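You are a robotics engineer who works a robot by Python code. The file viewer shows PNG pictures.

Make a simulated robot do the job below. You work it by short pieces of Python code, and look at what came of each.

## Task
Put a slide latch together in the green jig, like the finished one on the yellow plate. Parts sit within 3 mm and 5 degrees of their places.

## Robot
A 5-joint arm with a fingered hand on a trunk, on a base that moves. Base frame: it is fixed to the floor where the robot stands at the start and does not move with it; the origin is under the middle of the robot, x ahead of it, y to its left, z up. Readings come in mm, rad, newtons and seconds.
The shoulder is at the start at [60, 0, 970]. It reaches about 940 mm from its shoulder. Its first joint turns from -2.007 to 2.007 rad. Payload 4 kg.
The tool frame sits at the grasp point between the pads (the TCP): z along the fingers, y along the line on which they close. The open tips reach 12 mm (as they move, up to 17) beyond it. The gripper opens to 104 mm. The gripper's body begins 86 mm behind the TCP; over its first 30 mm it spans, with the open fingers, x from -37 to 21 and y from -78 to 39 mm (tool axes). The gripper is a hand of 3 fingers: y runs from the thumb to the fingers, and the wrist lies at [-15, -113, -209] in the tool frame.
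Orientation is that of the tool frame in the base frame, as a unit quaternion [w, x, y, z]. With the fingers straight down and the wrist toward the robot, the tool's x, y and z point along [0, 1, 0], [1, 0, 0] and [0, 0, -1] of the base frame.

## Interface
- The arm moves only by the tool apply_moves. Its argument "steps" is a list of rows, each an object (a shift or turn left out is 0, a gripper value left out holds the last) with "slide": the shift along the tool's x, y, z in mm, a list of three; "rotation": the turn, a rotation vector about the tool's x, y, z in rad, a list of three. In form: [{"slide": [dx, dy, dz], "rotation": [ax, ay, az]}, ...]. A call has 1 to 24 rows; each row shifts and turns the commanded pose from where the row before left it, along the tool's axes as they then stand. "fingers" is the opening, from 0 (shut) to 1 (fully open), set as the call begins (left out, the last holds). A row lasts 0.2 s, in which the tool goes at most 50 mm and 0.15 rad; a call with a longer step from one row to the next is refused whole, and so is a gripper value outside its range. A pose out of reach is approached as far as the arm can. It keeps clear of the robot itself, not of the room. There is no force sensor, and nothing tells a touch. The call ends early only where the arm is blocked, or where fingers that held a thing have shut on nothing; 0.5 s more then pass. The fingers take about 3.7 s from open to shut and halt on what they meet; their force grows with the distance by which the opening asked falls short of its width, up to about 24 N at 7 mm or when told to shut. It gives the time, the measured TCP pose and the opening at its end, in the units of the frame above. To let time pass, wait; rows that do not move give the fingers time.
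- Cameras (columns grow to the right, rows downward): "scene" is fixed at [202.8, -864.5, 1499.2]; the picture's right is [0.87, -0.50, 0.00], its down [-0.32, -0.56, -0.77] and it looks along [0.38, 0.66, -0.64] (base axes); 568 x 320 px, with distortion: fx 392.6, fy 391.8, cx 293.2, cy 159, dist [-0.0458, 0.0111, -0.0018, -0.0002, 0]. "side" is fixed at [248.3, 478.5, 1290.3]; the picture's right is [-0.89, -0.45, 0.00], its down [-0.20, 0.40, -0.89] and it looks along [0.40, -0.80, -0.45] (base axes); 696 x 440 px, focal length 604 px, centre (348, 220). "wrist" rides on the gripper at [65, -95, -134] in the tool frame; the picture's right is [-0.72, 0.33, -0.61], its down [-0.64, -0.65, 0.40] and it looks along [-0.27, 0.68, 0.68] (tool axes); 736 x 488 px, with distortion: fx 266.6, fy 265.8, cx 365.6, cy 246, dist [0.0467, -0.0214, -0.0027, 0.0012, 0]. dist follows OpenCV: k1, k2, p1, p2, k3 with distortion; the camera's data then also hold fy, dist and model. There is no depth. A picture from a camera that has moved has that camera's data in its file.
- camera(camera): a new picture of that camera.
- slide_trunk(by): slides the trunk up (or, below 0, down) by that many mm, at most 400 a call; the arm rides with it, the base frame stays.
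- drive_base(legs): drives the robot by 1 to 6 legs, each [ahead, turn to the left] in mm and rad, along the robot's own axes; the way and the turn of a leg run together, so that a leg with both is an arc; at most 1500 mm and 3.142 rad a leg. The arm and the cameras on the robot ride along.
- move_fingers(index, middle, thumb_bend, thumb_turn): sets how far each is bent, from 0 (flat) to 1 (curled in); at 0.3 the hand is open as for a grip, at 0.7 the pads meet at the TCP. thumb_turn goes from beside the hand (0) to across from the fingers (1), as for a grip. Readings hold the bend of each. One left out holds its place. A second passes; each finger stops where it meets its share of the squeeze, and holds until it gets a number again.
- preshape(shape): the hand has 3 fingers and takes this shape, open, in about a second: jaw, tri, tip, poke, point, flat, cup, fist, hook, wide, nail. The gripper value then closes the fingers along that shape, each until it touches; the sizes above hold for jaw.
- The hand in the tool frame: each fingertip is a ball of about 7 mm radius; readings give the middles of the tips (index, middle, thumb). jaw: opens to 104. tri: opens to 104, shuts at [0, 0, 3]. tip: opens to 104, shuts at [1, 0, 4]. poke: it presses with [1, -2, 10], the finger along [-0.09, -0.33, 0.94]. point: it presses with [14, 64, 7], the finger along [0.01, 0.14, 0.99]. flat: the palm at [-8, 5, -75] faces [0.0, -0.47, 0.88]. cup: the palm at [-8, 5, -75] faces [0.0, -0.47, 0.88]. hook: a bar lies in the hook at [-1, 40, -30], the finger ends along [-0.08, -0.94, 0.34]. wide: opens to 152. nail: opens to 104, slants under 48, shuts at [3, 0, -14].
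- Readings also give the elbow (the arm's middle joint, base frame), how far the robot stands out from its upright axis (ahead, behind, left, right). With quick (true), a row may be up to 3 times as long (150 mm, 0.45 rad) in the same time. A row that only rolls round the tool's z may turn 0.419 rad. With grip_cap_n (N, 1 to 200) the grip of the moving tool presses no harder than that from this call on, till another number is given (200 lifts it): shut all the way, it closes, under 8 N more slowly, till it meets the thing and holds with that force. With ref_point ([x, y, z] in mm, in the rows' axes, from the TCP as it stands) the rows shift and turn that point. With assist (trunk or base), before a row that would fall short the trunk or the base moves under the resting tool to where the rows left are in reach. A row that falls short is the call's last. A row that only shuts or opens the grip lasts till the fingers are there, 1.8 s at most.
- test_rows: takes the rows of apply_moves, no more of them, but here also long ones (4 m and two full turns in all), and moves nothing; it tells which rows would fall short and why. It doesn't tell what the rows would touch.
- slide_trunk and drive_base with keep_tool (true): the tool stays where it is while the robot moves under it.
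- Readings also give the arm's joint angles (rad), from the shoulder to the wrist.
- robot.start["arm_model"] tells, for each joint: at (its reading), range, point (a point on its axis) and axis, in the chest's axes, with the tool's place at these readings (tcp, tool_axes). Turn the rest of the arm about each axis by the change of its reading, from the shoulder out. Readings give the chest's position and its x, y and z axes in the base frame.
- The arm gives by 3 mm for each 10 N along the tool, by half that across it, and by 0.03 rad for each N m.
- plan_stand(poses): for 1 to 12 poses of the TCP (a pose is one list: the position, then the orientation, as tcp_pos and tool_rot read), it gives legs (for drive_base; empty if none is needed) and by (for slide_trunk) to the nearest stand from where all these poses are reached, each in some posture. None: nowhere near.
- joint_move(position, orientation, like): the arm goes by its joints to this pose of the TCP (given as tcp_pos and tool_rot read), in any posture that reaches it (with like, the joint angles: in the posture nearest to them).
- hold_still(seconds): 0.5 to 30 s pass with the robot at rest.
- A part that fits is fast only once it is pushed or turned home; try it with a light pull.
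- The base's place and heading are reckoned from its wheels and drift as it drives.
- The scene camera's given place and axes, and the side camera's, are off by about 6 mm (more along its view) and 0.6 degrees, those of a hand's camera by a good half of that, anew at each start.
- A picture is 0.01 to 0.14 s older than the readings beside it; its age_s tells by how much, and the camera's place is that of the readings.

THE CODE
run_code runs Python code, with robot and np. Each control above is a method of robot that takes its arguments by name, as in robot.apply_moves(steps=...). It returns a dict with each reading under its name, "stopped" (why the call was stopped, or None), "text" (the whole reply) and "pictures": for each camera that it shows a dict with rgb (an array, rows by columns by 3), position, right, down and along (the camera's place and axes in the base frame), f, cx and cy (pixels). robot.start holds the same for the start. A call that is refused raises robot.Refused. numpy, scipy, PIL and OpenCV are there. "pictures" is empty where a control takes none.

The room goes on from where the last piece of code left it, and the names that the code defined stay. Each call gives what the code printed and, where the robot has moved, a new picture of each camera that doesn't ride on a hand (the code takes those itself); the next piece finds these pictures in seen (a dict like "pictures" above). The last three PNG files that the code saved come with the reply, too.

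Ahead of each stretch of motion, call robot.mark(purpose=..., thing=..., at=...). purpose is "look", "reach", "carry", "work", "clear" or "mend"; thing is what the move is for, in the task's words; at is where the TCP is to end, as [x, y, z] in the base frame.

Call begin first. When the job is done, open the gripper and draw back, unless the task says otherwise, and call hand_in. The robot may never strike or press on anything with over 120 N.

Request:
begin()

```text
The code runs in /workdir/runs/start0.
t: 0.0
tcp_pos: [295.2, -577.7, 1019.2]
tool_rot: [0.0, 0.983, 0.183, -0.001]
finger_gap: 103.6
shape: jaw
bend: [0.3, 0.3, 0.3, 0.97]
fingertips: [[6.3, 57.2, 2.1], [-11.3, 58.8, 4.4], [-0.7, -59.4, 2.2]]
joint angles: [1.21, 0.365, 0.0, 1.436, 0.0, 0.695, -0.007]
elbow: [117.9, -146.1, 1274.8]
trunk travel left (down, up): [-483.0, 507.0]
robot x, y, heading: [3.2, -4.0, 0.001]
stands out: [334.0, 286.0, 326.0, 656.0]
chest position: [-0.7, 0.8, 970.1]
chest axes: [[1.0, 0.0, 0.0], [0.0, 1.0, 0.0001], [0.0, -0.0001, 1.0]]
at 0 s; pictures: scene, side
```

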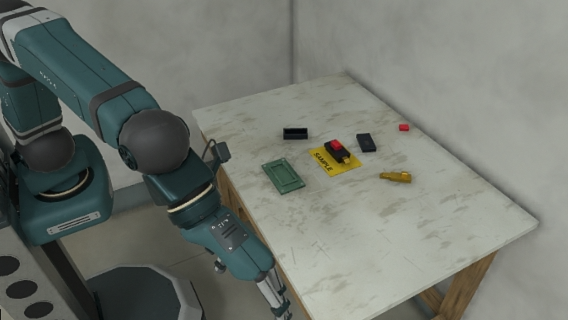

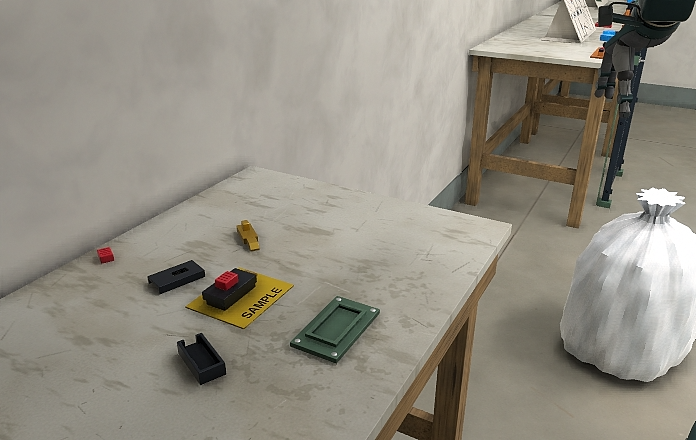

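```python
import cv2, json
from PIL import Image
print({k:v for k,v in robot.start.items() if k not in('pictures',)})
for k,p in robot.start['pictures'].items():
    print(k,{a:b for a,b in p.items() if a!='rgb'})
def crop(p,box,s,name):
    im=p['rgb'] if isinstance(p,dict) else p
    x0,y0,x1,y1=box
    c=cv2.resize(np.ascontiguousarray(im[y0:y1,x0:x1]),None,fx=s,fy=s,interpolation=cv2.INTER_CUBIC)
    Image.fromarray(np.clip(c,0,255).astype(np.uint8)).save(name)
S=robot.start['pictures']
crop(S['side'],(80,200,400,400),4,'a.png')
crop(S['scene'],(250,110,430,210),7,'b.png')
```

```text
{'stopped': None, 'text': 't: 0.0\ntcp_pos: [295.2, -577.7, 1019.2]\ntool_rot: [0.0, 0.983, 0.183, -0.001]\nfinger_gap: 103.6\nshape: jaw\nbend: [0.3, 0.3, 0.3, 0.97]\nfingertips: [[6.3, 57.2, 2.1], [-11.3, 58.8, 4.4], [-0.7, -59.4, 2.2]]\njoint angles: [1.21, 0.365, 0.0, 1.436, 0.0, 0.695, -0.007]\nelbow: [117.9, -146.1, 1274.8]\ntrunk travel left (down, up): [-483.0, 507.0]\nrobot x, y, heading: [3.2, -4.0, 0.001]\nstands out: [334.0, 286.0, 326.0, 656.0]\nchest position: [-0.7, 0.8, 970.1]\nchest axes: [[1.0, 0.0, 0.0], [0.0, 1.0, 0.0001], [0.0, -0.0001, 1.0]]', 't': 0.0, 'tcp_pos': [295.2, -577.7, 1019.2], 'tool_rot': [0.0, 0.983, 0.183, -0.001], 'finger_gap': 103.6, 'shape': 'jaw', 'bend': [0.3, 0.3, 0.3, 0.97], 'fingertips': [[6.3, 57.2, 2.1], [-11.3, 58.8, 4.4], [-0.7, -59.4, 2.2]], 'joint angles': [1.21, 0.365, 0.0, 1.436, 0.0, 0.695, -0.007], 'elbow': [117.9, -146.1, 1274.8], 'trunk travel left (down, up)': [-483.0, 507.0], 'robot x, y, heading': [3.2, -4.0, 0.001], 'stands out': [334.0, 286.0, 326.0, 656.0], 'chest position': [-0.7, 0.8, 970.1], 'chest axes': [[1.0, 0.0, 0.0], [0.0, 1.0, 0.0001], [0.0, -0.0001, 1.0]], 'arm_model': {'at': [1.20864, 0.36565, 0.0, 1.43588, 0.0,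 0.69429, -0.00716], 'range': [[-1.95477, 1.95477], [-0.31416, 2.70526], [0.0, 0.0], [0.03491, 2.56563], [0.0, 0.0], [-2.00713, 2.00713], [-3.00197, 3.00197]], 'point': [[60.0, 0.1, -99.9], [60.0, 0.1, 0.1], [72.9, -34.0, 95.1], [115.3, -146.0, 303.7], [157.5, -257.3, 314.1], [240.7, -476.9, 258.9], [255.6, -516.3, 203.0]], 'axis': [[0.0, -0.0001, -1.0], [0.9352, 0.3542, 0.0], [0.0, 0.0, 0.0], [0.9352, 0.3542, 0.0], [0.0, 0.0, 0.0], [0.9352, 0.3542, 0.0], [0.2132, -0.5628, -0.7986]], 'slides': [False, False, False, False, False, False, False], 'tcp': [294.7, -577.6, 49.7], 'tool_axes': [[0.9331, 0.3595, -0.0043], [0.3595, -0.9331, 0.0], [-0.004, -0.0016, -1.0]]}}
scene {'position': array([ 202.8, -864.5, 1499.2]), 'right': array([ 0.8671, -0.4982,  0.    ]), 'down': array([-0.3199, -0.5568, -0.7666]), 'along': array([ 0.3819,  0.6647, -0.6422]), 'f': 392.6, 'cx': 293.2, 'cy': 159.0, 'fy': 391.8, 'dist': array([-0.0458,  0.0111, -0.0018, -0.0002,  0.    ]), 'model': 'radial', 'age_s': 0.08}
wrist {'position': array([ 321.5, -465.9, 1154. ]), 'right': array([-0.5527, -0.5618,  0.6155]), 'down': array([-0.8333,  0.3798, -0.4016]), 'along': array([-0.0082, -0.7349, -0.6781]), 'f': 266.6, 'cx': 365.6, 'cy': 246.0, 'fy': 265.8, 'dist': array([ 0.0467, -0.0214, -0.0027,  0.0012,  0.    ]), 'model': 'radial', 'age_s': 0.088}
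side {'position': array([ 248.3,  478.5, 1290.3]), 'right': array([-0.8923, -0.4514,  0.    ]), 'down': array([-0.202 ,  0.3993, -0.8943]), 'along': array([ 0.4037, -0.798 , -0.4475]), 'f': 604.4, 'cx': 348.0, 'cy': 220.0, 'age_s': 0.104}
at 0 s; pictures: a.png, b.png
```

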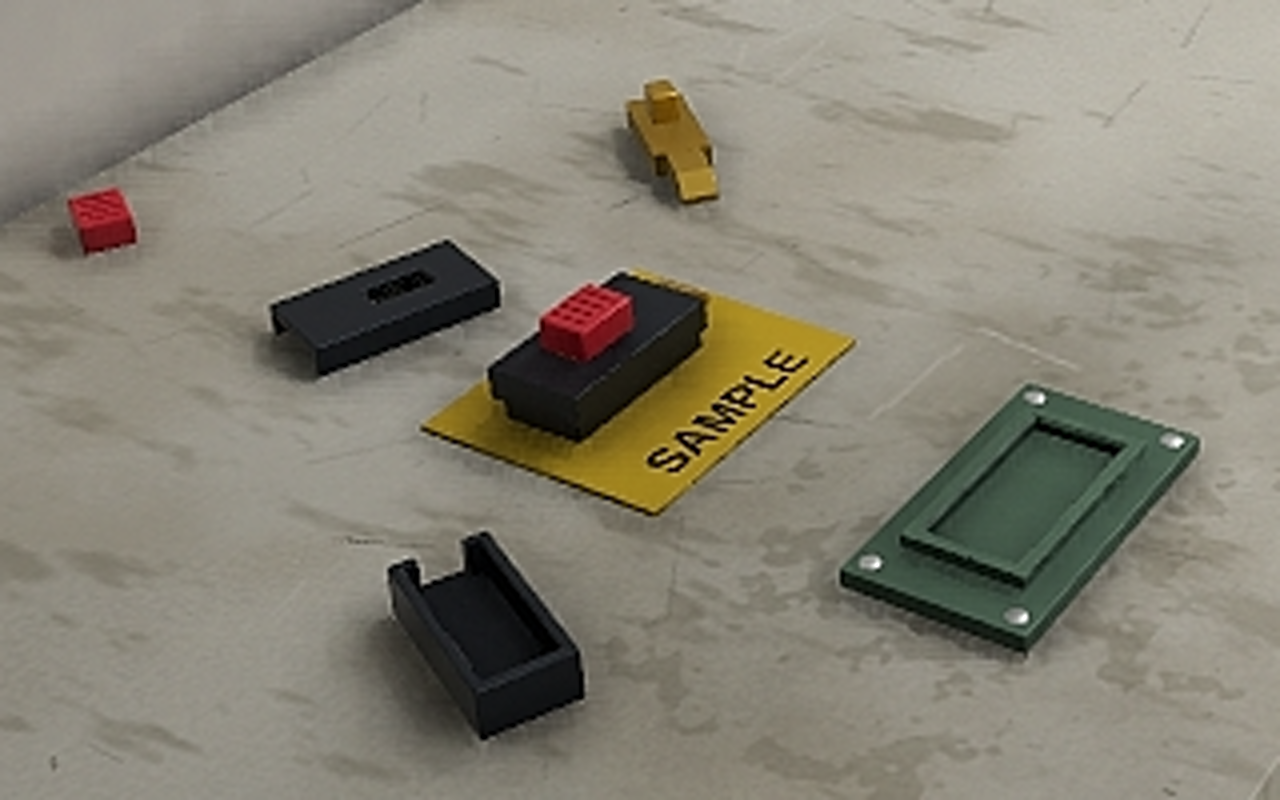

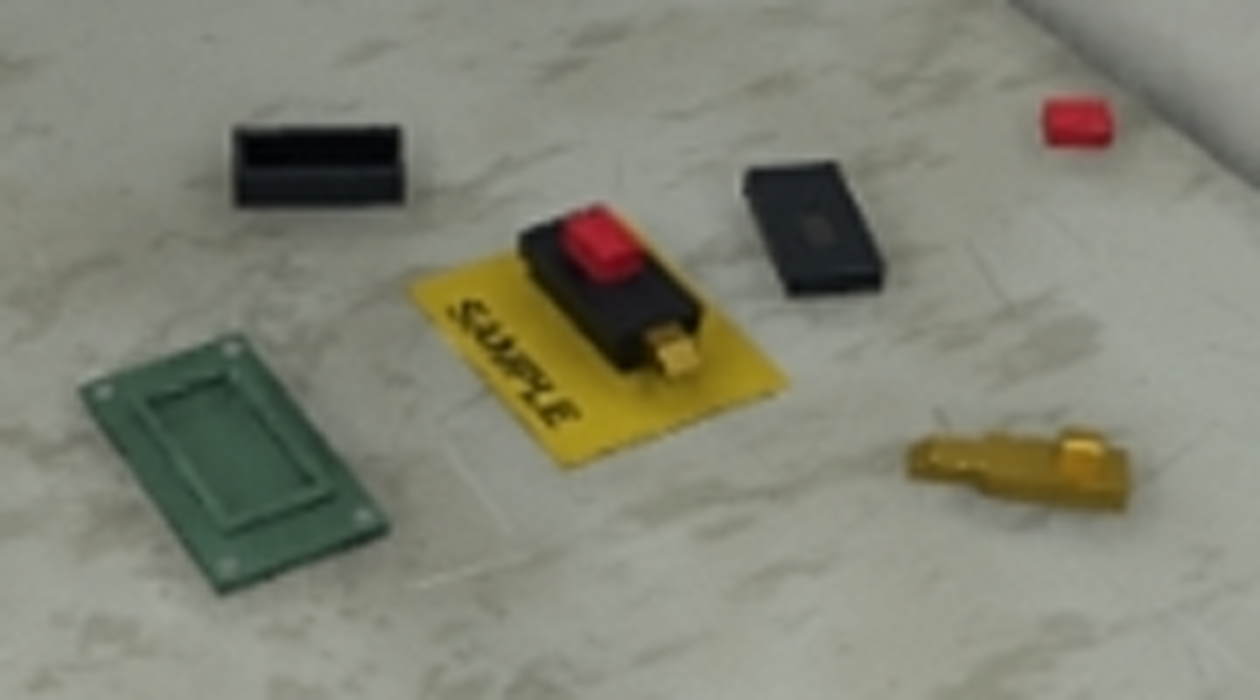

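```python
def avg(cam,n=12):
    ims=[];p=None
    for i in range(n):
        r=robot.camera(camera=cam); p=r['pictures'][cam]; ims.append(p['rgb'].astype(np.float32))
    p=dict(p); p['rgb']=np.mean(ims,0); p['std']=np.std(ims,0).mean(); p['r']={k:v for k,v in r.items() if k!='pictures'}
    return p
A=avg('side');B=avg('scene')
print(A['std'],B['std'],A['r']['t'],B['r']['t'])
def gam(p,g=0.6):
    im=p['rgb'] if isinstance(p,dict) else p
    return 255*(np.clip(im,0,255)/255.)**g
crop(gam(A),(135,240,305,340),8,'a.png')
crop(gam(B),(275,115,385,185),12,'b.png')
W=robot.camera(camera='wrist')['pictures']['wrist']
Image.fromarray(W['rgb']).save('c.png')
```

```text
Traceback (most recent call last):
  File "code2", line 9, in <module>
    print(A['std'],B['std'],A['r']['t'],B['r']['t'])
                            ~~~~~~^^^^^
KeyError: 't'
at 0 s; pictures: none, as the robot has not moved
```

```python
print(A['std'],B['std'],A['r'])
def gam(p,g=0.6):
    im=p['rgb'] if isinstance(p,dict) else p
    return 255*(np.clip(im,0,255)/255.)**g
crop(gam(A),(135,240,305,340),8,'a.png')
crop(gam(B),(275,115,385,185),12,'b.png')
W=robot.camera(camera='wrist')['pictures']['wrist']
Image.fromarray(W['rgb']).save('c.png')
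```

```text
0.71410495 0.7167113 {'stopped': None, 'text': 'taken', 'taken': ''}
at 0 s; pictures: a.png, b.png, c.png
```

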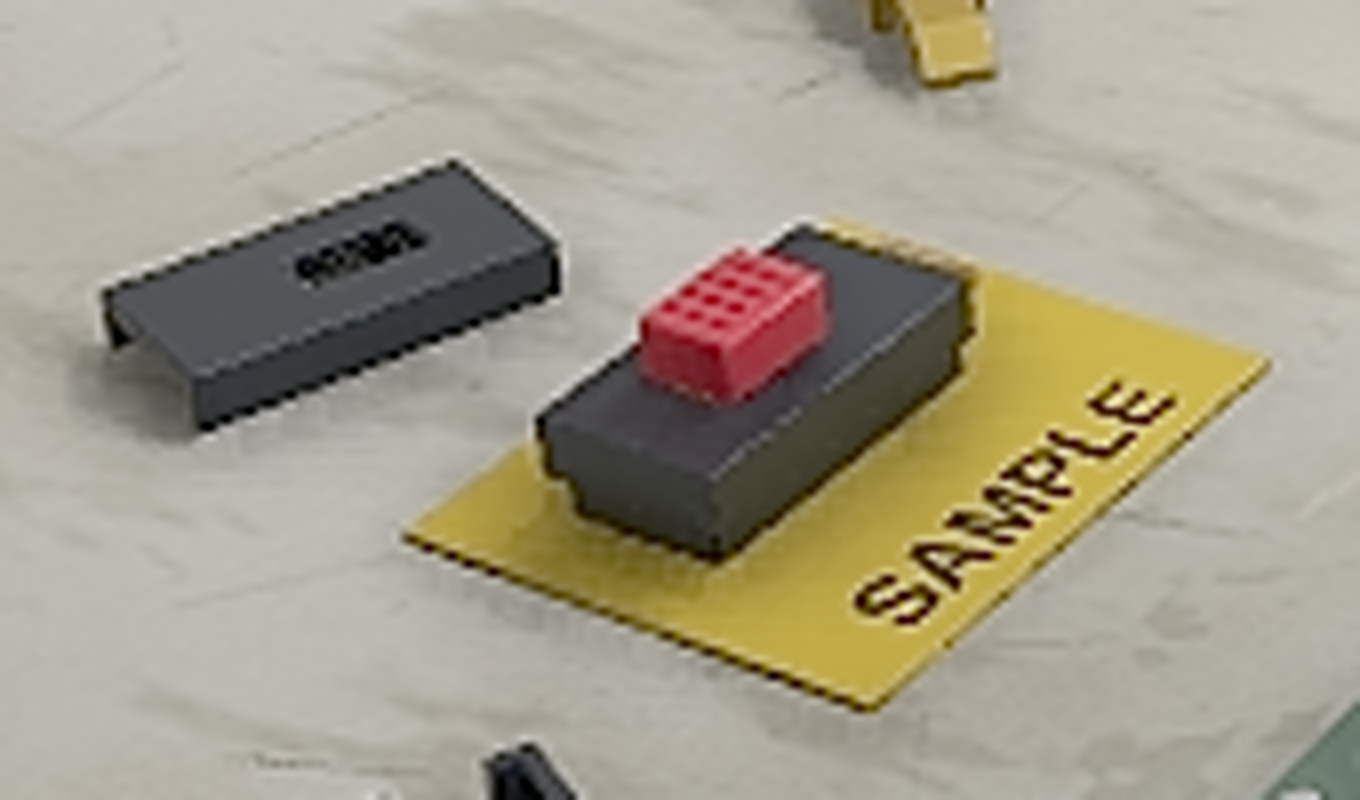

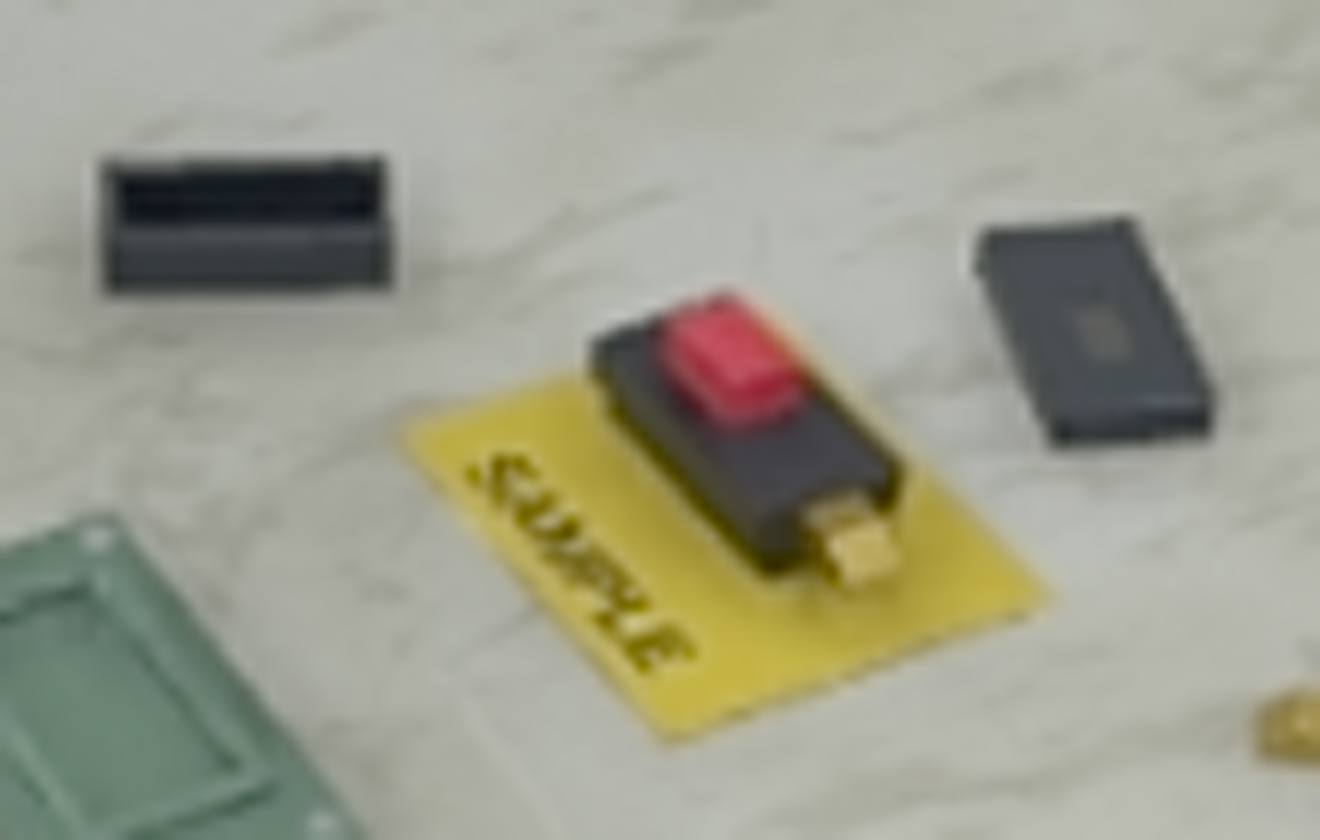

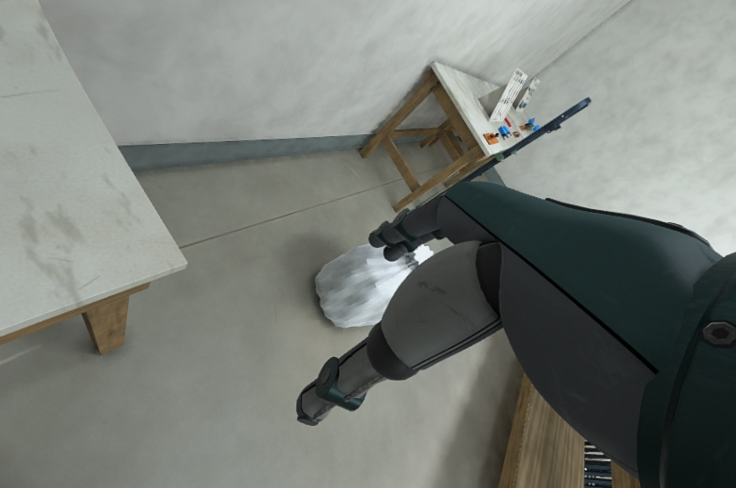

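```python
from scipy.spatial.transform import Rotation as Rot
from scipy.optimize import least_squares
def KD(p):
    K=np.array([[p['f'],0,p['cx']],[0,p.get('fy',p['f']),p['cy']],[0,0,1.]])
    return K,np.array(p.get('dist',np.zeros(5)),float)
def camR(p):
    M=np.array([p['right'],p['down'],p['along']],float).T
    U,_,V=np.linalg.svd(M); return U@V
def ray(p,uv):
    K,D=KD(p)
    n=cv2.undistortPointsIter(np.array(uv,float).reshape(1,1,2),K,D,None,None,(3,50,1e-9)).ravel()
    d=camR(p)@np.array([n[0],n[1],1]); return np.array(p['position'],float),d/np.linalg.norm(d)
def proj(p,X):
    X=np.atleast_2d(np.array(X,float)); K,D=KD(p)
    c=(X-p['position'])@camR(p)
    x=c[:,0]/c[:,2];y=c[:,1]/c[:,2];r2=x*x+y*y
    k=1+D[0]*r2+D[1]*r2**2+D[4]*r2**3
    xd=x*k+2*D[2]*x*y+D[3]*(r2+2*x*x); yd=y*k+D[2]*(r2+2*y*y)+2*D[3]*x*y
    return np.c_[K[0,0]*xd+K[0,2],K[1,1]*yd+K[1,2]]
def tri(obs):
    M=np.zeros((3,3));b=np.zeros(3);rs=[ray(p,uv) for p,uv in obs]
    for o,d in rs:
        P=np.eye(3)-np.outer(d,d);M+=P;b+=P@o
    X=np.linalg.solve(M,b)
    return X,[round(float(np.linalg.norm(np.cross(X-o,d))),1) for o,d in rs]
def onz(p,uv,z):
    o,d=ray(p,uv);return o+d*(z-o[2])/d[2]
def unc(XY,o,s): return (o[0]+(XY[0]+.5)/s-.5,o[1]+(XY[1]+.5)/s-.5)
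np.set_printoptions(precision=2,suppress=True,linewidth=150)
pairs={'y1':((655,515),(408,286)),'y2':((856,342),(566,469)),'y3':((634,268),(793,383)),
's1':((870,563),(232,347)),'s2':((1017,616),(103,390)),'s3':((1172,440),(227,567)),'s4':((1036,397),(363,515)),
'knob':((99,205),(1078,113)),'sknob':((586,306),(602,234)),'post':((660,90),(1083,438)),'slot':((400,287),(817,229)),'hous':((476,688),(236,128)),'hous2':((578,650),(236,170))}
for k,(a,b) in pairs.items():
    print(k,*tri([(A,unc(a,(80,200),4)),(B,unc(b,(250,110),7))]))
print(tri([(A,(250,166)),(B,(539,223))]))
print(tri([(A,(512,223)),(W,(187,263))]))
crop(gam(A),(165,320,245,395),12,'a.png')
crop(gam(A),(220,210,280,260),16,'b.png')
crop(gam(A),(280,285,390,370),11,'c.png')
```

```text
y1 [701.85 -86.02 760.35] [1.1, 1.1]
y2 [ 696.32 -216.39  760.26] [1.9, 1.9]
y3 [ 807.17 -220.14  761.89] [2.9, 2.9]
s1 [613.62 -90.47 766.45] [1.6, 1.6]
s2 [554.87 -88.39 766.47] [1.6, 1.6]
s3 [ 550.16 -203.7   766.65] [2.3, 2.3]
s4 [ 608.73 -205.37  767.23] [1.8, 1.8]
knob [1030.63 -142.44  773.6 ] [3.7, 3.7]
sknob [ 765.36 -137.53  800.61] [3.0, 3.0]
post [ 866.01 -324.1   785.68] [2.8, 2.8]
slot [ 872.23 -151.12  771.81] [3.3, 3.3]
hous [683.25  32.3  777.99] [1.8, 1.8]
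hous2 [666.56   3.01 778.36] [1.0, 1.0]
(array([1061.1 , -617.98,  756.42]), [5.4, 5.4])
(array([ 430.84, -584.33,  766.6 ]), [3.3, 3.3])
at 0 s; pictures: a.png, b.png, c.png
```

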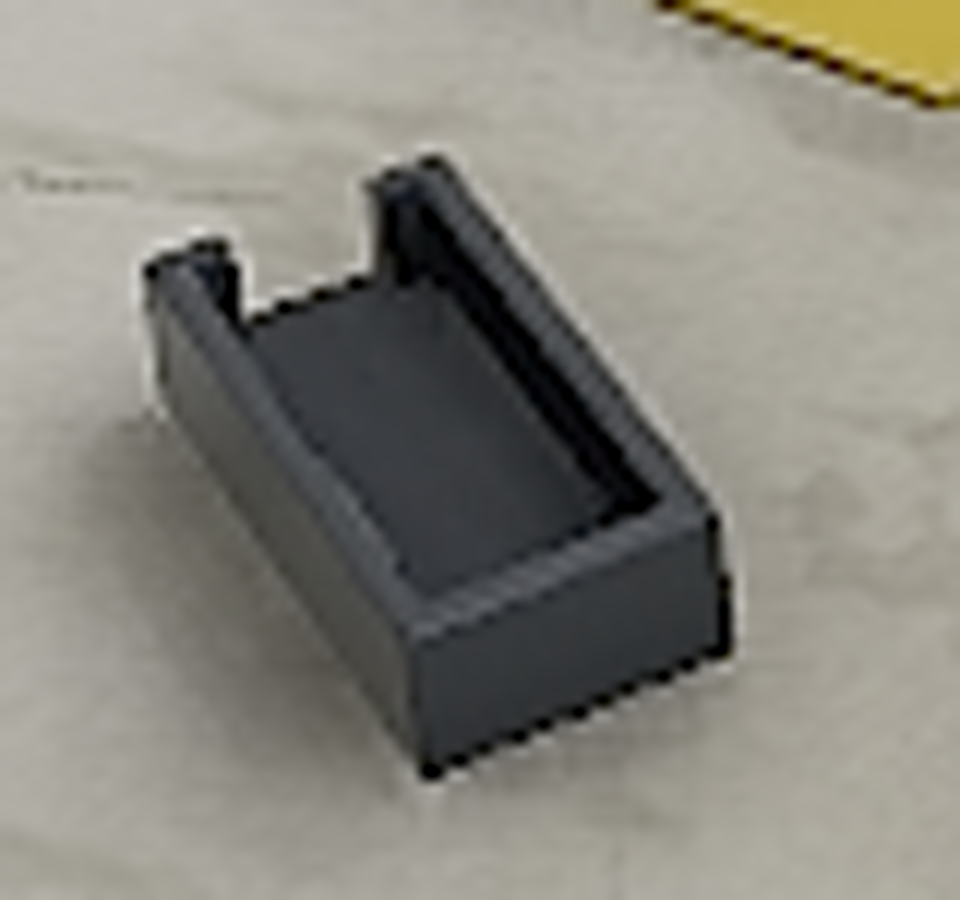

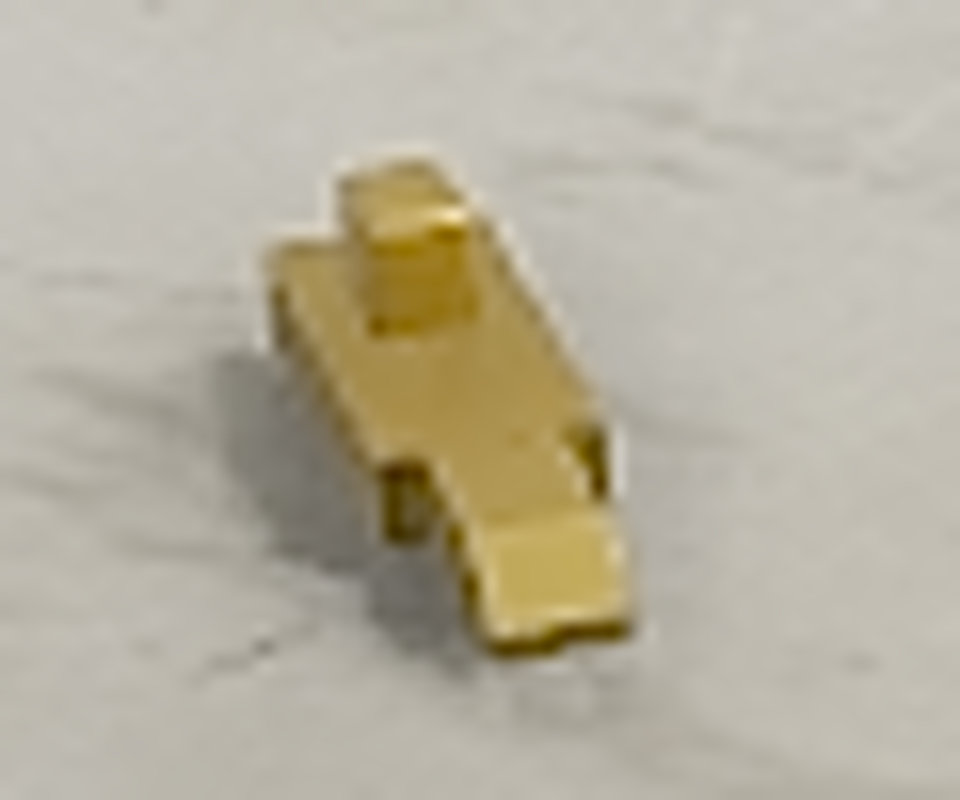

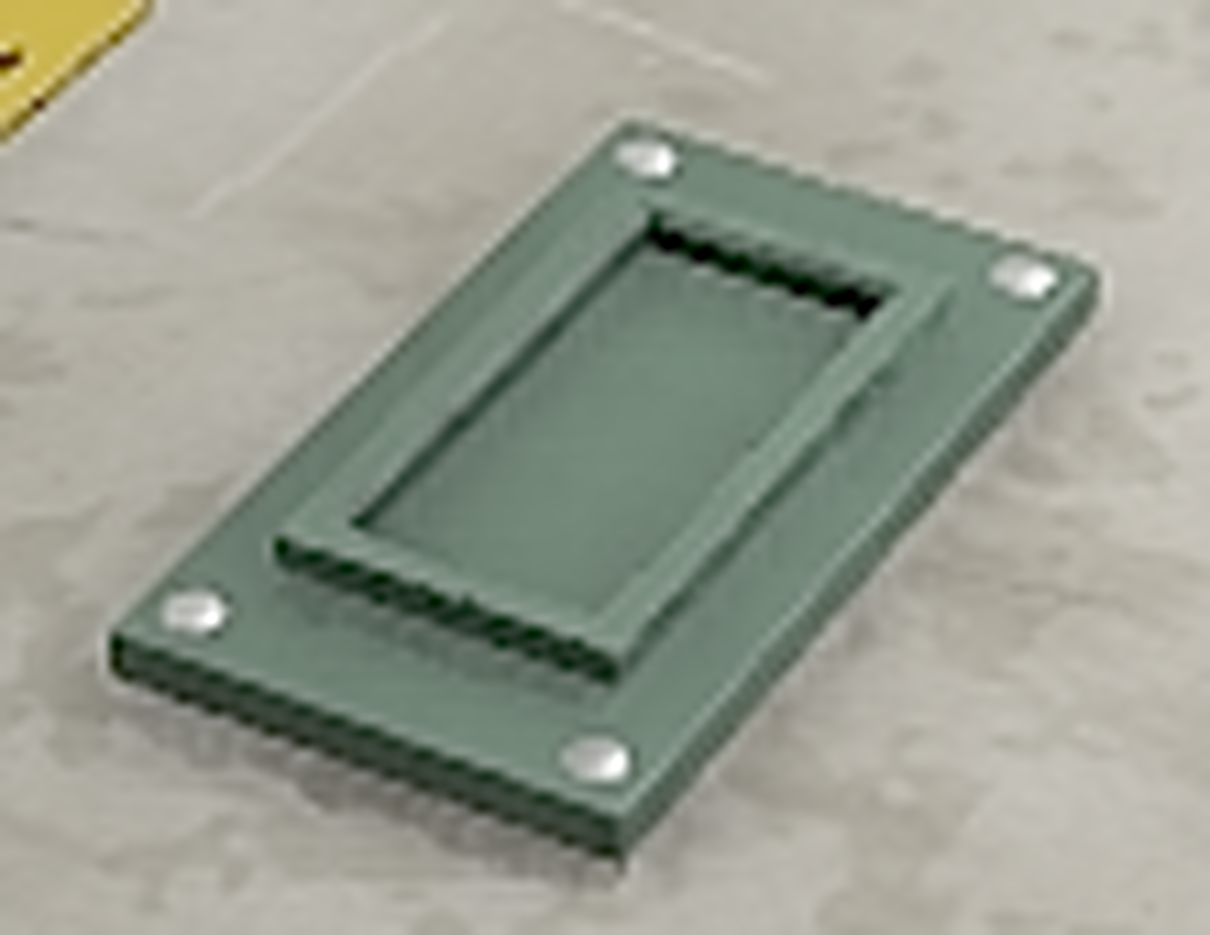

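```python
for uv in [(192,110),(346,74),(539,223),(313,319),(368,319)]: print('table',onz(B,uv,760))
for uv in [(512,223),(250,166),(366,439),(0,298)]: print('table side',onz(A,uv,760))
for uv in [(115,215),(150,206)]: print('wall floor',onz(B,uv,0))
for uv in [(620,375),(565,345),(680,365),(575,226),(472,205)]: print('floor side',onz(A,uv,0))
def az(a,b): d=np.array(b)-np.array(a); return round(np.degrees(np.arctan2(d[1],d[0])),1),round(np.linalg.norm(d[:2]),1)
def quad(p,pts,o,s,z):
    P=np.array([onz(p,unc(q,o,s),z) for q in pts]); print(P,'centre',P.mean(0),[az(P[i],P[(i+1)%len(P)]) for i in range(len(P))]); return P
print('housing');quad(A,[(415,640),(718,508),(438,152),(143,262)],(165,320),12,779)
print('cover');quad(A,[(198,380),(558,243),(455,160),(103,292)],(135,240),8,772)
print('slot');quad(A,[(312,287),(432,240),(408,220),(290,265)],(135,240),8,772)
print('bolt');quad(A,[(380,465),(605,425),(490,210),(265,250)],(220,210),16,770)
print('jig');quad(A,[(275,535),(622,660),(952,280),(640,185)],(280,285),11,770)
print('sample');quad(A,[(538,420),(712,478),(970,280),(805,228)],(135,240),8,785)
print('knob');quad(A,[(80,225),(133,214),(119,188),(68,198)],(80,200),4,773)
crop(gam(B),(0,0,330,320),4,'a.png')
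crop(gam(A),(85,235,125,275),20,'b.png')
```

```text
table [470.52 304.02 760.  ]
table [1086.12  252.33  760.  ]
table [1048.79 -621.1   760.  ]
table [ 429.67 -548.5   760.  ]
table [ 524.07 -603.39  760.  ]
table side [ 436.71 -599.28  760.  ]
table side [1065.45 -618.59  760.  ]
table side [457.2   20.22 760.  ]
table side [1088.08   20.13  760.  ]
wall floor [ 79.24 752.73   0.  ]
wall floor [253.25 727.03   0.  ]
floor side [  153.58 -1234.84     0.  ]
floor side [  333.06 -1311.72     0.  ]
floor side [  -14.66 -1373.35     0.  ]
floor side [  436.46 -2245.83     0.  ]
floor side [  932.86 -2253.57     0.  ]
housing
[[682.72  33.9  779.  ]
 [667.34   2.58 779.  ]
 [734.3  -33.29 779.  ]
 [750.88  -2.31 779.  ]] centre [708.81   0.22 779.  ] [(np.float64(-116.1), np.float64(34.9)), (np.float64(-28.2), np.float64(76.0)), (np.float64(61.8), np.float64(35.1)), (np.float64(152.0), np.float64(77.2))]
cover
[[ 873.86 -102.41  772.  ]
 [ 843.9  -175.3   772.  ]
 [ 884.99 -192.31  772.  ]
 [ 913.77 -118.67  772.  ]] centre [ 879.13 -147.17  772.  ] [(np.float64(-112.3), np.float64(78.8)), (np.float64(-22.5), np.float64(44.5)), (np.float64(68.7), np.float64(79.1)), (np.float64(157.8), np.float64(43.1))]
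slot
[[ 877.39 -139.22  772.  ]
 [ 867.8  -164.54  772.  ]
 [ 877.51 -168.55  772.  ]
 [ 887.17 -143.77  772.  ]] centre [ 877.47 -154.02  772.  ] [(np.float64(-110.7), np.float64(27.1)), (np.float64(-22.4), np.float64(10.5)), (np.float64(68.7), np.float64(26.6)), (np.float64(155.1), np.float64(10.8))]
bolt
[[ 853.03 -296.47  770.  ]
 [ 835.78 -315.97  770.  ]
 [ 879.06 -355.    770.  ]
 [ 896.72 -334.33  770.  ]] centre [ 866.15 -325.44  770.  ] [(np.float64(-131.5), np.float64(26.0)), (np.float64(-42.0), np.float64(58.3)), (np.float64(49.5), np.float64(27.2)), (np.float64(139.1), np.float64(57.8))]
jig
[[ 612.13 -105.94  770.  ]
 [ 560.96 -103.6   770.  ]
 [ 559.15 -195.37  770.  ]
 [ 607.15 -196.36  770.  ]] centre [ 584.85 -150.32  770.  ] [(np.float64(177.4), np.float64(51.2)), (np.float64(-91.1), np.float64(91.8)), (np.float64(-1.2), np.float64(48.0)), (np.float64(86.8), np.float64(90.6))]
sample
[[ 791.28 -106.21  785.  ]
 [ 750.07 -105.35  785.  ]
 [ 747.23 -184.52  785.  ]
 [ 788.27 -185.99  785.  ]] centre [ 769.21 -145.52  785.  ] [(np.float64(178.8), np.float64(41.2)), (np.float64(-92.1), np.float64(79.2)), (np.float64(-2.1), np.float64(41.1)), (np.float64(87.8), np.float64(79.8))]
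knob
[[1032.04 -129.96  773.  ]
 [1019.04 -147.15  773.  ]
 [1042.07 -161.3   773.  ]
 [1055.05 -144.69  773.  ]] centre [1037.05 -145.78  773.  ] [(np.float64(-127.1), np.float64(21.6)), (np.float64(-31.6), np.float64(27.0)), (np.float64(52.0), np.float64(21.1)), (np.float64(147.4), np.float64(27.3))]
at 0 s; pictures: a.png, b.png
```

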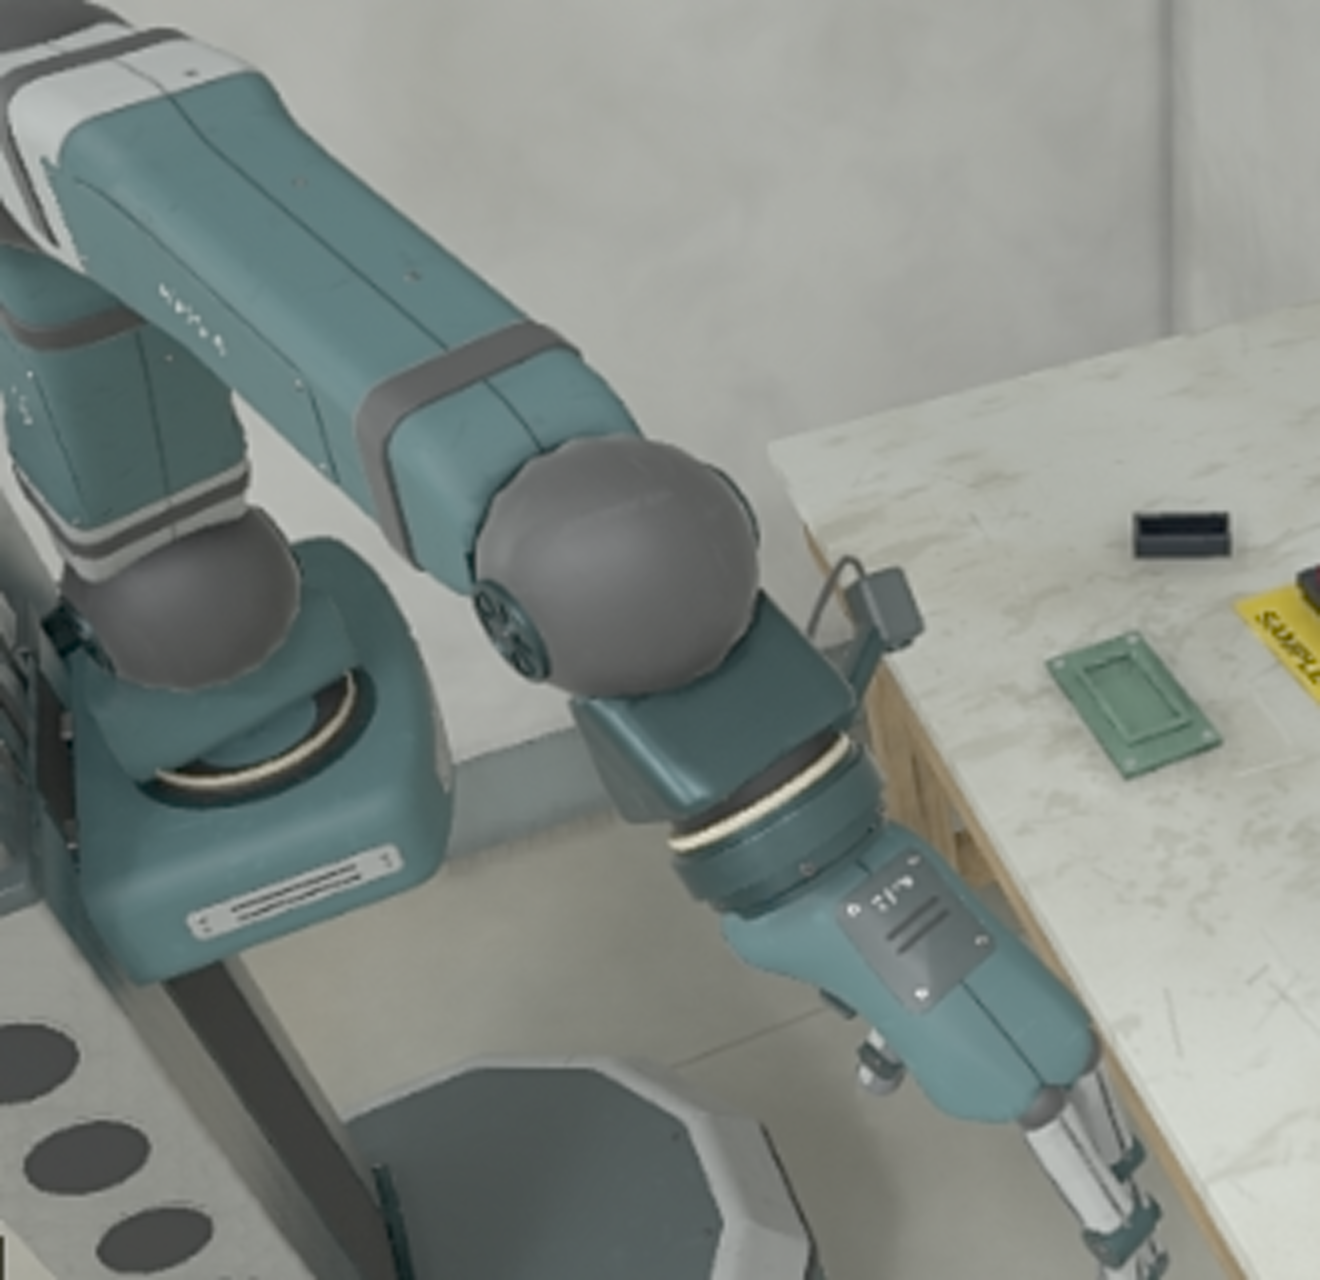

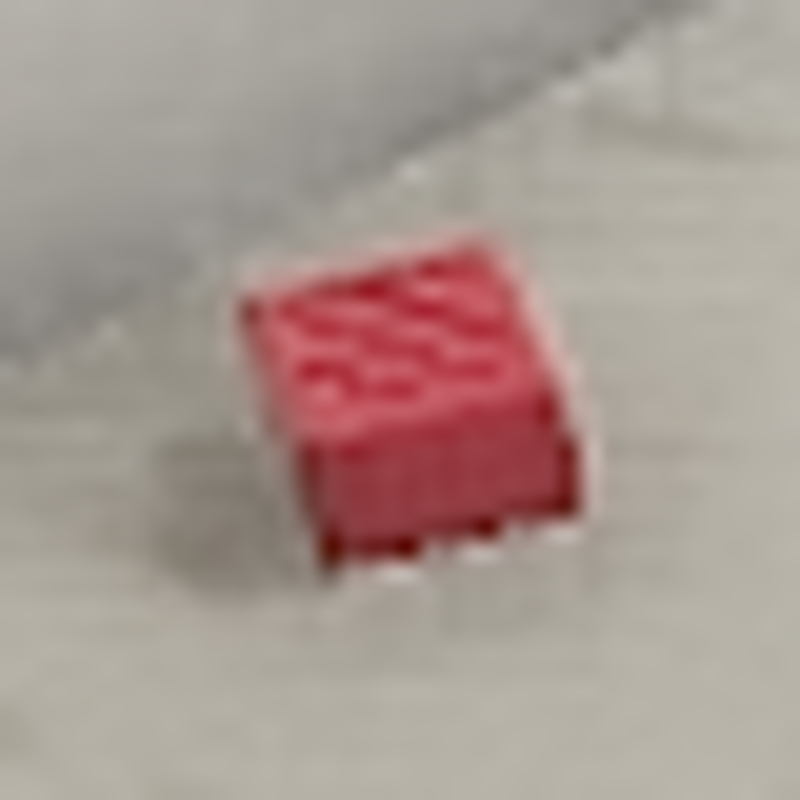

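```python
for z in (200,250,300,350,400):
    P=np.array([onz(B,unc(q,(0,0),4),z) for q in [(470,1058),(605,1058),(765,1122),(810,1245),(483,1066),(592,1068),(685,1118),(723,1220)]])
    print(z,P[:,:2].round().tolist(),np.linalg.norm(P[:,:2],axis=1).round())
for uv in [(133,171),(250,160),(355,149),(103,354),(124,346),(316,290),(330,322),(345,255),(365,328),(498,480),(520,375)]: print('wrist floor',uv,onz(W,uv,0))
for uv in [(187,263),(40,0),(0,338)]: print('wrist top',onz(W,uv,762))
for uv in [(447,207),(465,193)]: print(onz(A,uv,0))
crop(gam(W),(0,0,736,488),2,'a.png')
crop(gam(A),(348,0,696,440),3,'b.png')
crop(gam(B),(330,200,568,320),4,'c.png')
```

```text
200 [[52.0, 264.0], [169.0, 199.0], [283.0, 52.0], [276.0, -88.0], [61.0, 248.0], [154.0, 194.0], [218.0, 94.0], [216.0, -27.0]] [269. 261. 287. 290. 256. 248. 237. 218.]
250 [[57.0, 221.0], [170.0, 158.0], [280.0, 17.0], [273.0, -118.0], [66.0, 206.0], [156.0, 153.0], [217.0, 57.0], [216.0, -59.0]] [228. 232. 280. 298. 216. 219. 224. 224.]
300 [[63.0, 177.0], [171.0, 117.0], [277.0, -18.0], [271.0, -148.0], [72.0, 163.0], [158.0, 112.0], [216.0, 20.0], [215.0, -91.0]] [188. 208. 277. 308. 178. 194. 217. 234.]
350 [[69.0, 134.0], [173.0, 76.0], [273.0, -54.0], [268.0, -178.0], [77.0, 120.0], [160.0, 71.0], [216.0, -17.0], [215.0, -124.0]] [151. 189. 279. 321. 143. 175. 217. 248.]
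400 [[75.0, 91.0], [174.0, 35.0], [270.0, -89.0], [265.0, -208.0], [83.0, 77.0], [162.0, 31.0], [215.0, -54.0], [214.0, -156.0]] [118. 177. 285. 337. 113. 165. 222. 265.]
wrist floor (133, 171) [1051.37 -844.97    0.  ]
wrist floor (250, 160) [ 1022.59 -1338.13     0.  ]
wrist floor (355, 149) [  974.36 -2226.5      0.  ]
wrist floor (103, 354) [ 475.81 -498.04    0.  ]
wrist floor (124, 346) [ 467.56 -545.34    0.  ]
wrist floor (316, 290) [  263.28 -1228.54     0.  ]
wrist floor (330, 322) [   94.11 -1193.52     0.  ]
wrist floor (345, 255) [  331.34 -1525.21     0.  ]
wrist floor (365, 328) [  -57.08 -1351.77     0.  ]
wrist floor (498, 480) [-1260.74 -1544.25     0.  ]
wrist floor (520, 375) [-1276.8  -2400.77     0.  ]
wrist top [ 428.64 -585.63  762.  ]
wrist top [ 853.46 -610.64  762.  ]
wrist top [ 429.26 -426.27  762.  ]
[ 1037.32 -2174.45     0.  ]
[ 1008.1  -2381.15     0.  ]
at 0 s; pictures: a.png, b.png, c.png
```

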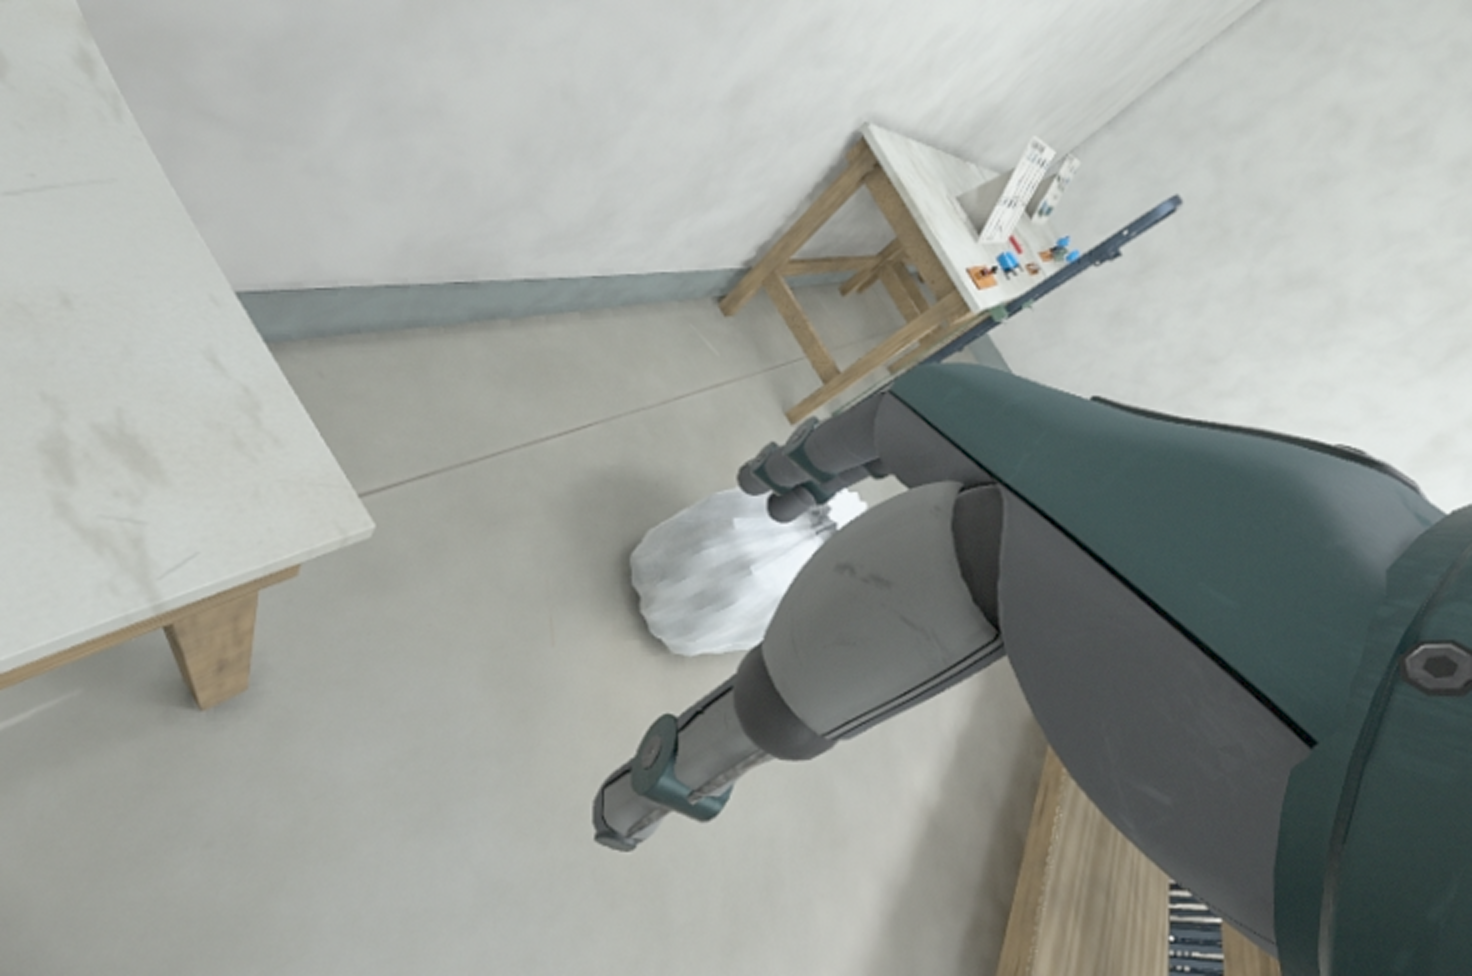

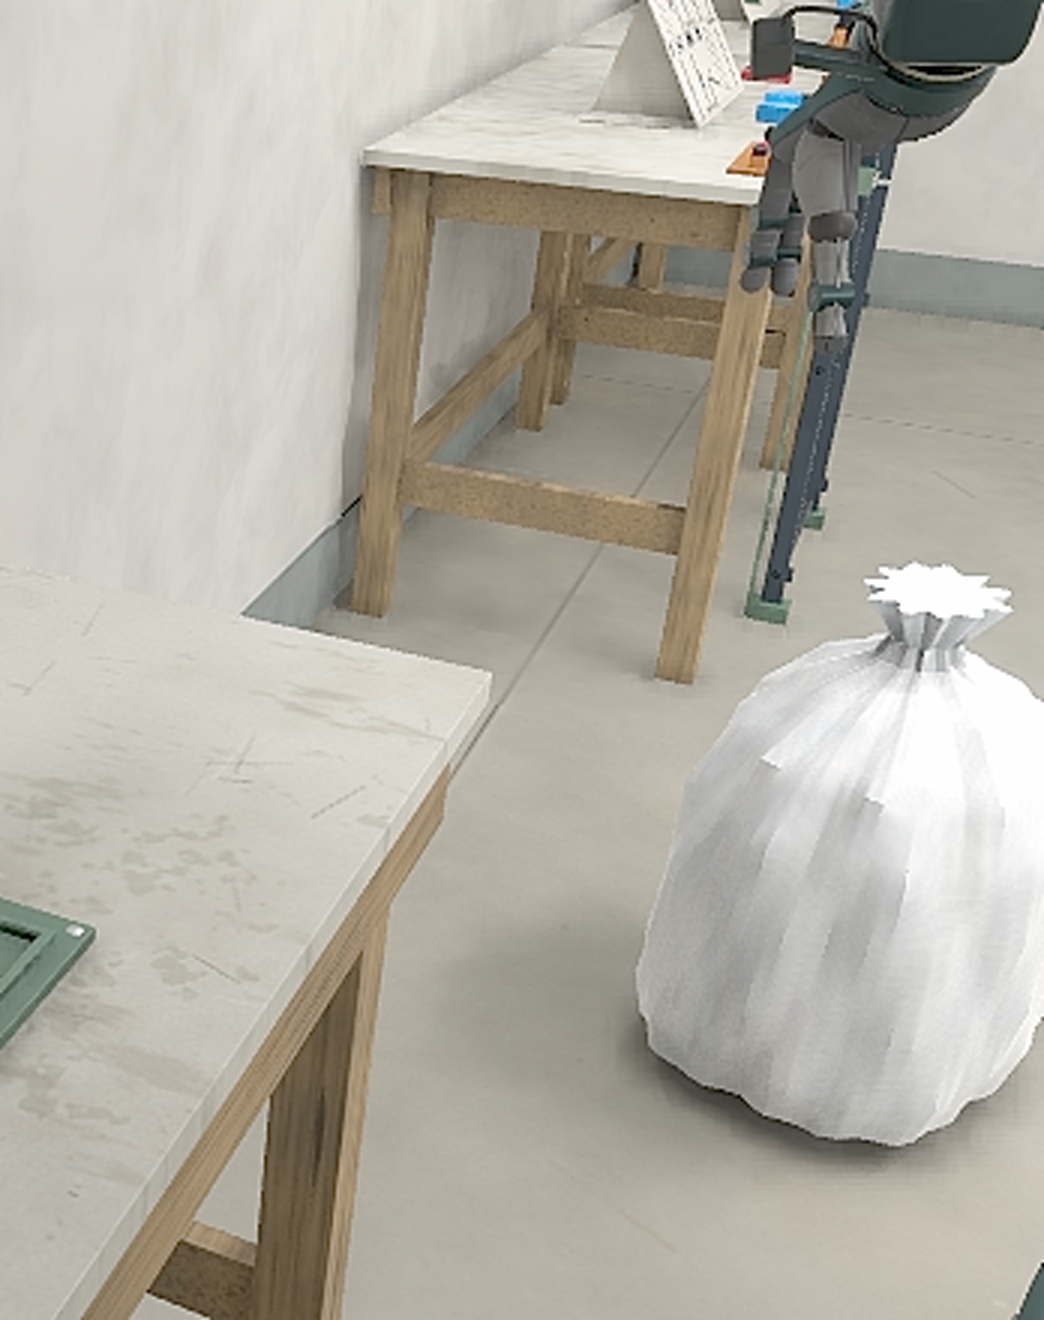

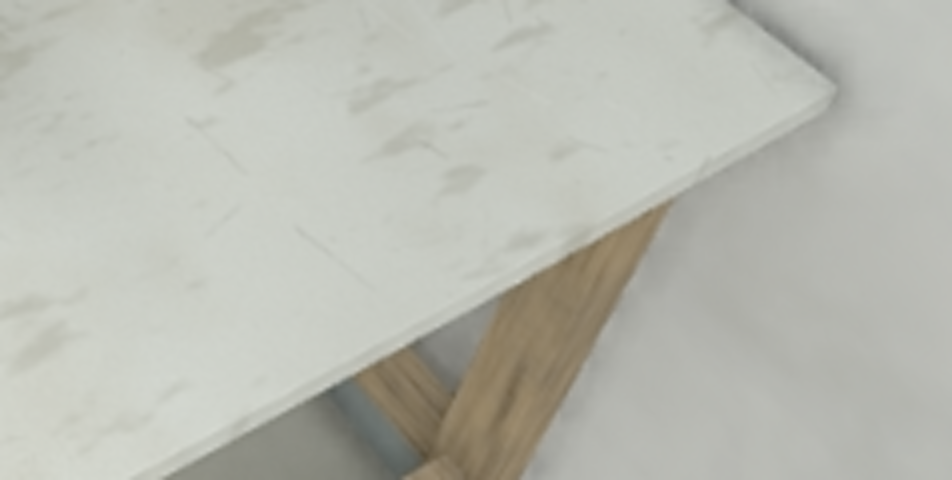

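```python
AM=robot.start['arm_model']; JI=[0,1,3,5,6]
Q0=np.array(AM['at'])[JI]; PT=np.array(AM['point'])[JI]; AX=np.array(AM['axis'])[JI]; AX/=np.linalg.norm(AX,axis=1)[:,None]
RNG=np.array(AM['range'])[JI]
def orth(M):
    U,_,V=np.linalg.svd(M); return U@V
def mkT(R,p):
    T=np.eye(4);T[:3,:3]=R;T[:3,3]=p;return T
inv=np.linalg.inv
T0=mkT(orth(np.array(AM['tool_axes']).T),AM['tcp'])
def rv(v): return cv2.Rodrigues(np.array(v,float))[0]
def logR(R): return Rot.from_matrix(R).as_rotvec()
def FK(q):
    T=np.eye(4)
    for i in range(5):
        R=rv(AX[i]*(q[i]-Q0[i])); T=T@mkT(R,PT[i]-R@PT[i])
    return T@T0
def Rz(d): return rv([0,0,np.radians(d)])
def toolR(eta,alpha,beta):
    # eta: azimuth of pinch line; alpha: finger side raised; beta>0: wrist leans to tool +x
    R0=np.array([[0,1,0],[1,0,0],[0,0,-1.]]).T
    return Rz(eta)@rv([-np.radians(beta),0,0])@rv([0,-np.radians(alpha),0])@R0
def Tof(r):
    w,x,y,z=r['tool_rot']; return mkT(Rot.from_quat([x,y,z,w]).as_matrix(),r['tcp_pos'])
def Cof(r): return mkT(orth(np.array(r['chest axes']).T),r['chest position'])
def qof(r): return np.array(r['joint angles'])[JI]
def IK(Tc,q0,ref=np.zeros(3),w=(1,1,1)):
    pt=Tc[:3,3]+Tc[:3,:3]@ref
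    def f(q):
        T=FK(q); return np.r_[T[:3,3]+T[:3,:3]@ref-pt,5*np.array(w)*logR(T[:3,:3]@Tc[:3,:3].T)]
    s=least_squares(f,np.clip(q0,RNG[:,0]+1e-3,RNG[:,1]-1e-3),bounds=(RNG[:,0],RNG[:,1]),xtol=1e-12,ftol=1e-12,max_nfev=300)
    T=FK(s.x)
    return s.x,np.linalg.norm(s.fun[:3]),np.degrees(logR(T[:3,:3]@Tc[:3,:3].T))
def IKp(p,pitch,roll,q0):
    def mk(x): return np.array([x[0],x[1],x[2],pitch-x[1]-x[2],roll])
    s=least_squares(lambda x:FK(mk(x))[:3,3]-p,q0[:3],method='lm')
    return mk(s.x),np.linalg.norm(s.fun)
WR=(inv(T0)@np.r_[PT[3],1])[:3]; AT=T0[:3,:3].T@AX[4]
print(WR,AT)
def standline(p,R):
    w=np.array(p)+R@WR; a=R@AT; return w,np.degrees(np.arctan2(a[1],a[0]))
for nm,p,R in [('hpick',(708,0,780),toolR(62,3,18)),('hplace',(584,-148,786),toolR(-2,3,18))]:
    w,a=standline(p,R); print(nm,w,a,[(d,(w[:2]-d*np.array([np.cos(np.radians(a)),np.sin(np.radians(a))])).round()) for d in (400,450,660,680)])
def base_after(b,legs):
    x,y,h=b
    for d,t in legs:
        if abs(t)<1e-6: x+=d*np.cos(h);y+=d*np.sin(h)
        else: x+=d/t*(np.sin(h+t)-np.sin(h)); y-=d/t*(np.cos(h+t)-np.cos(h))
        h+=t
    return np.array([x,y,h])
def Cbase(b,z=970): return mkT(Rz(np.degrees(b[2])),[b[0],b[1],z])
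for e in (0.035,0.1,0.2,0.3,0.5):
    T=FK([0,1.4,e,0.5,0]); print(e,np.linalg.norm(T[:3,3]+T[:3,:3]@WR-[60,0,0]))
def pose7(T):
    x,y,z,w=Rot.from_matrix(T[:3,:3]).as_quat(); return [float(v) for v in (*T[:3,3],w,x,y,z)]
print(robot.plan_stand(poses=[pose7(mkT(toolR(62,3,18),(708,0,780)))])['text'])
print(robot.plan_stand(poses=[pose7(mkT(toolR(55,0,0),(1035,-145,778)))])['text'])
print(robot.plan_stand(poses=[pose7(mkT(toolR(49,0,0),(862,-322,778)))])['text'])
```

```text
[ -15.09 -113.38 -209.14] [0.  0.6 0.8]
hpick [607.01 -86.93 977.65] 41.785926404970255 [(400, array([ 309., -353.])), (450, array([ 271., -387.])), (660, array([ 115., -527.])), (680, array([ 100., -540.]))]
hplace [461.6  -95.34 983.65] -22.214073595029742 [(400, array([91., 56.])), (450, array([45., 75.])), (660, array([-149.,  154.])), (680, array([-168.,  162.]))]
0.035 695.3418614940044
0.1 697.0023728525161
0.2 698.119880339669
0.3 697.4932839898721
0.5 691.0184151916322
legs: None
by: None
legs: None
by: None
legs: None
by: None
at 0 s; pictures: scene, side
```

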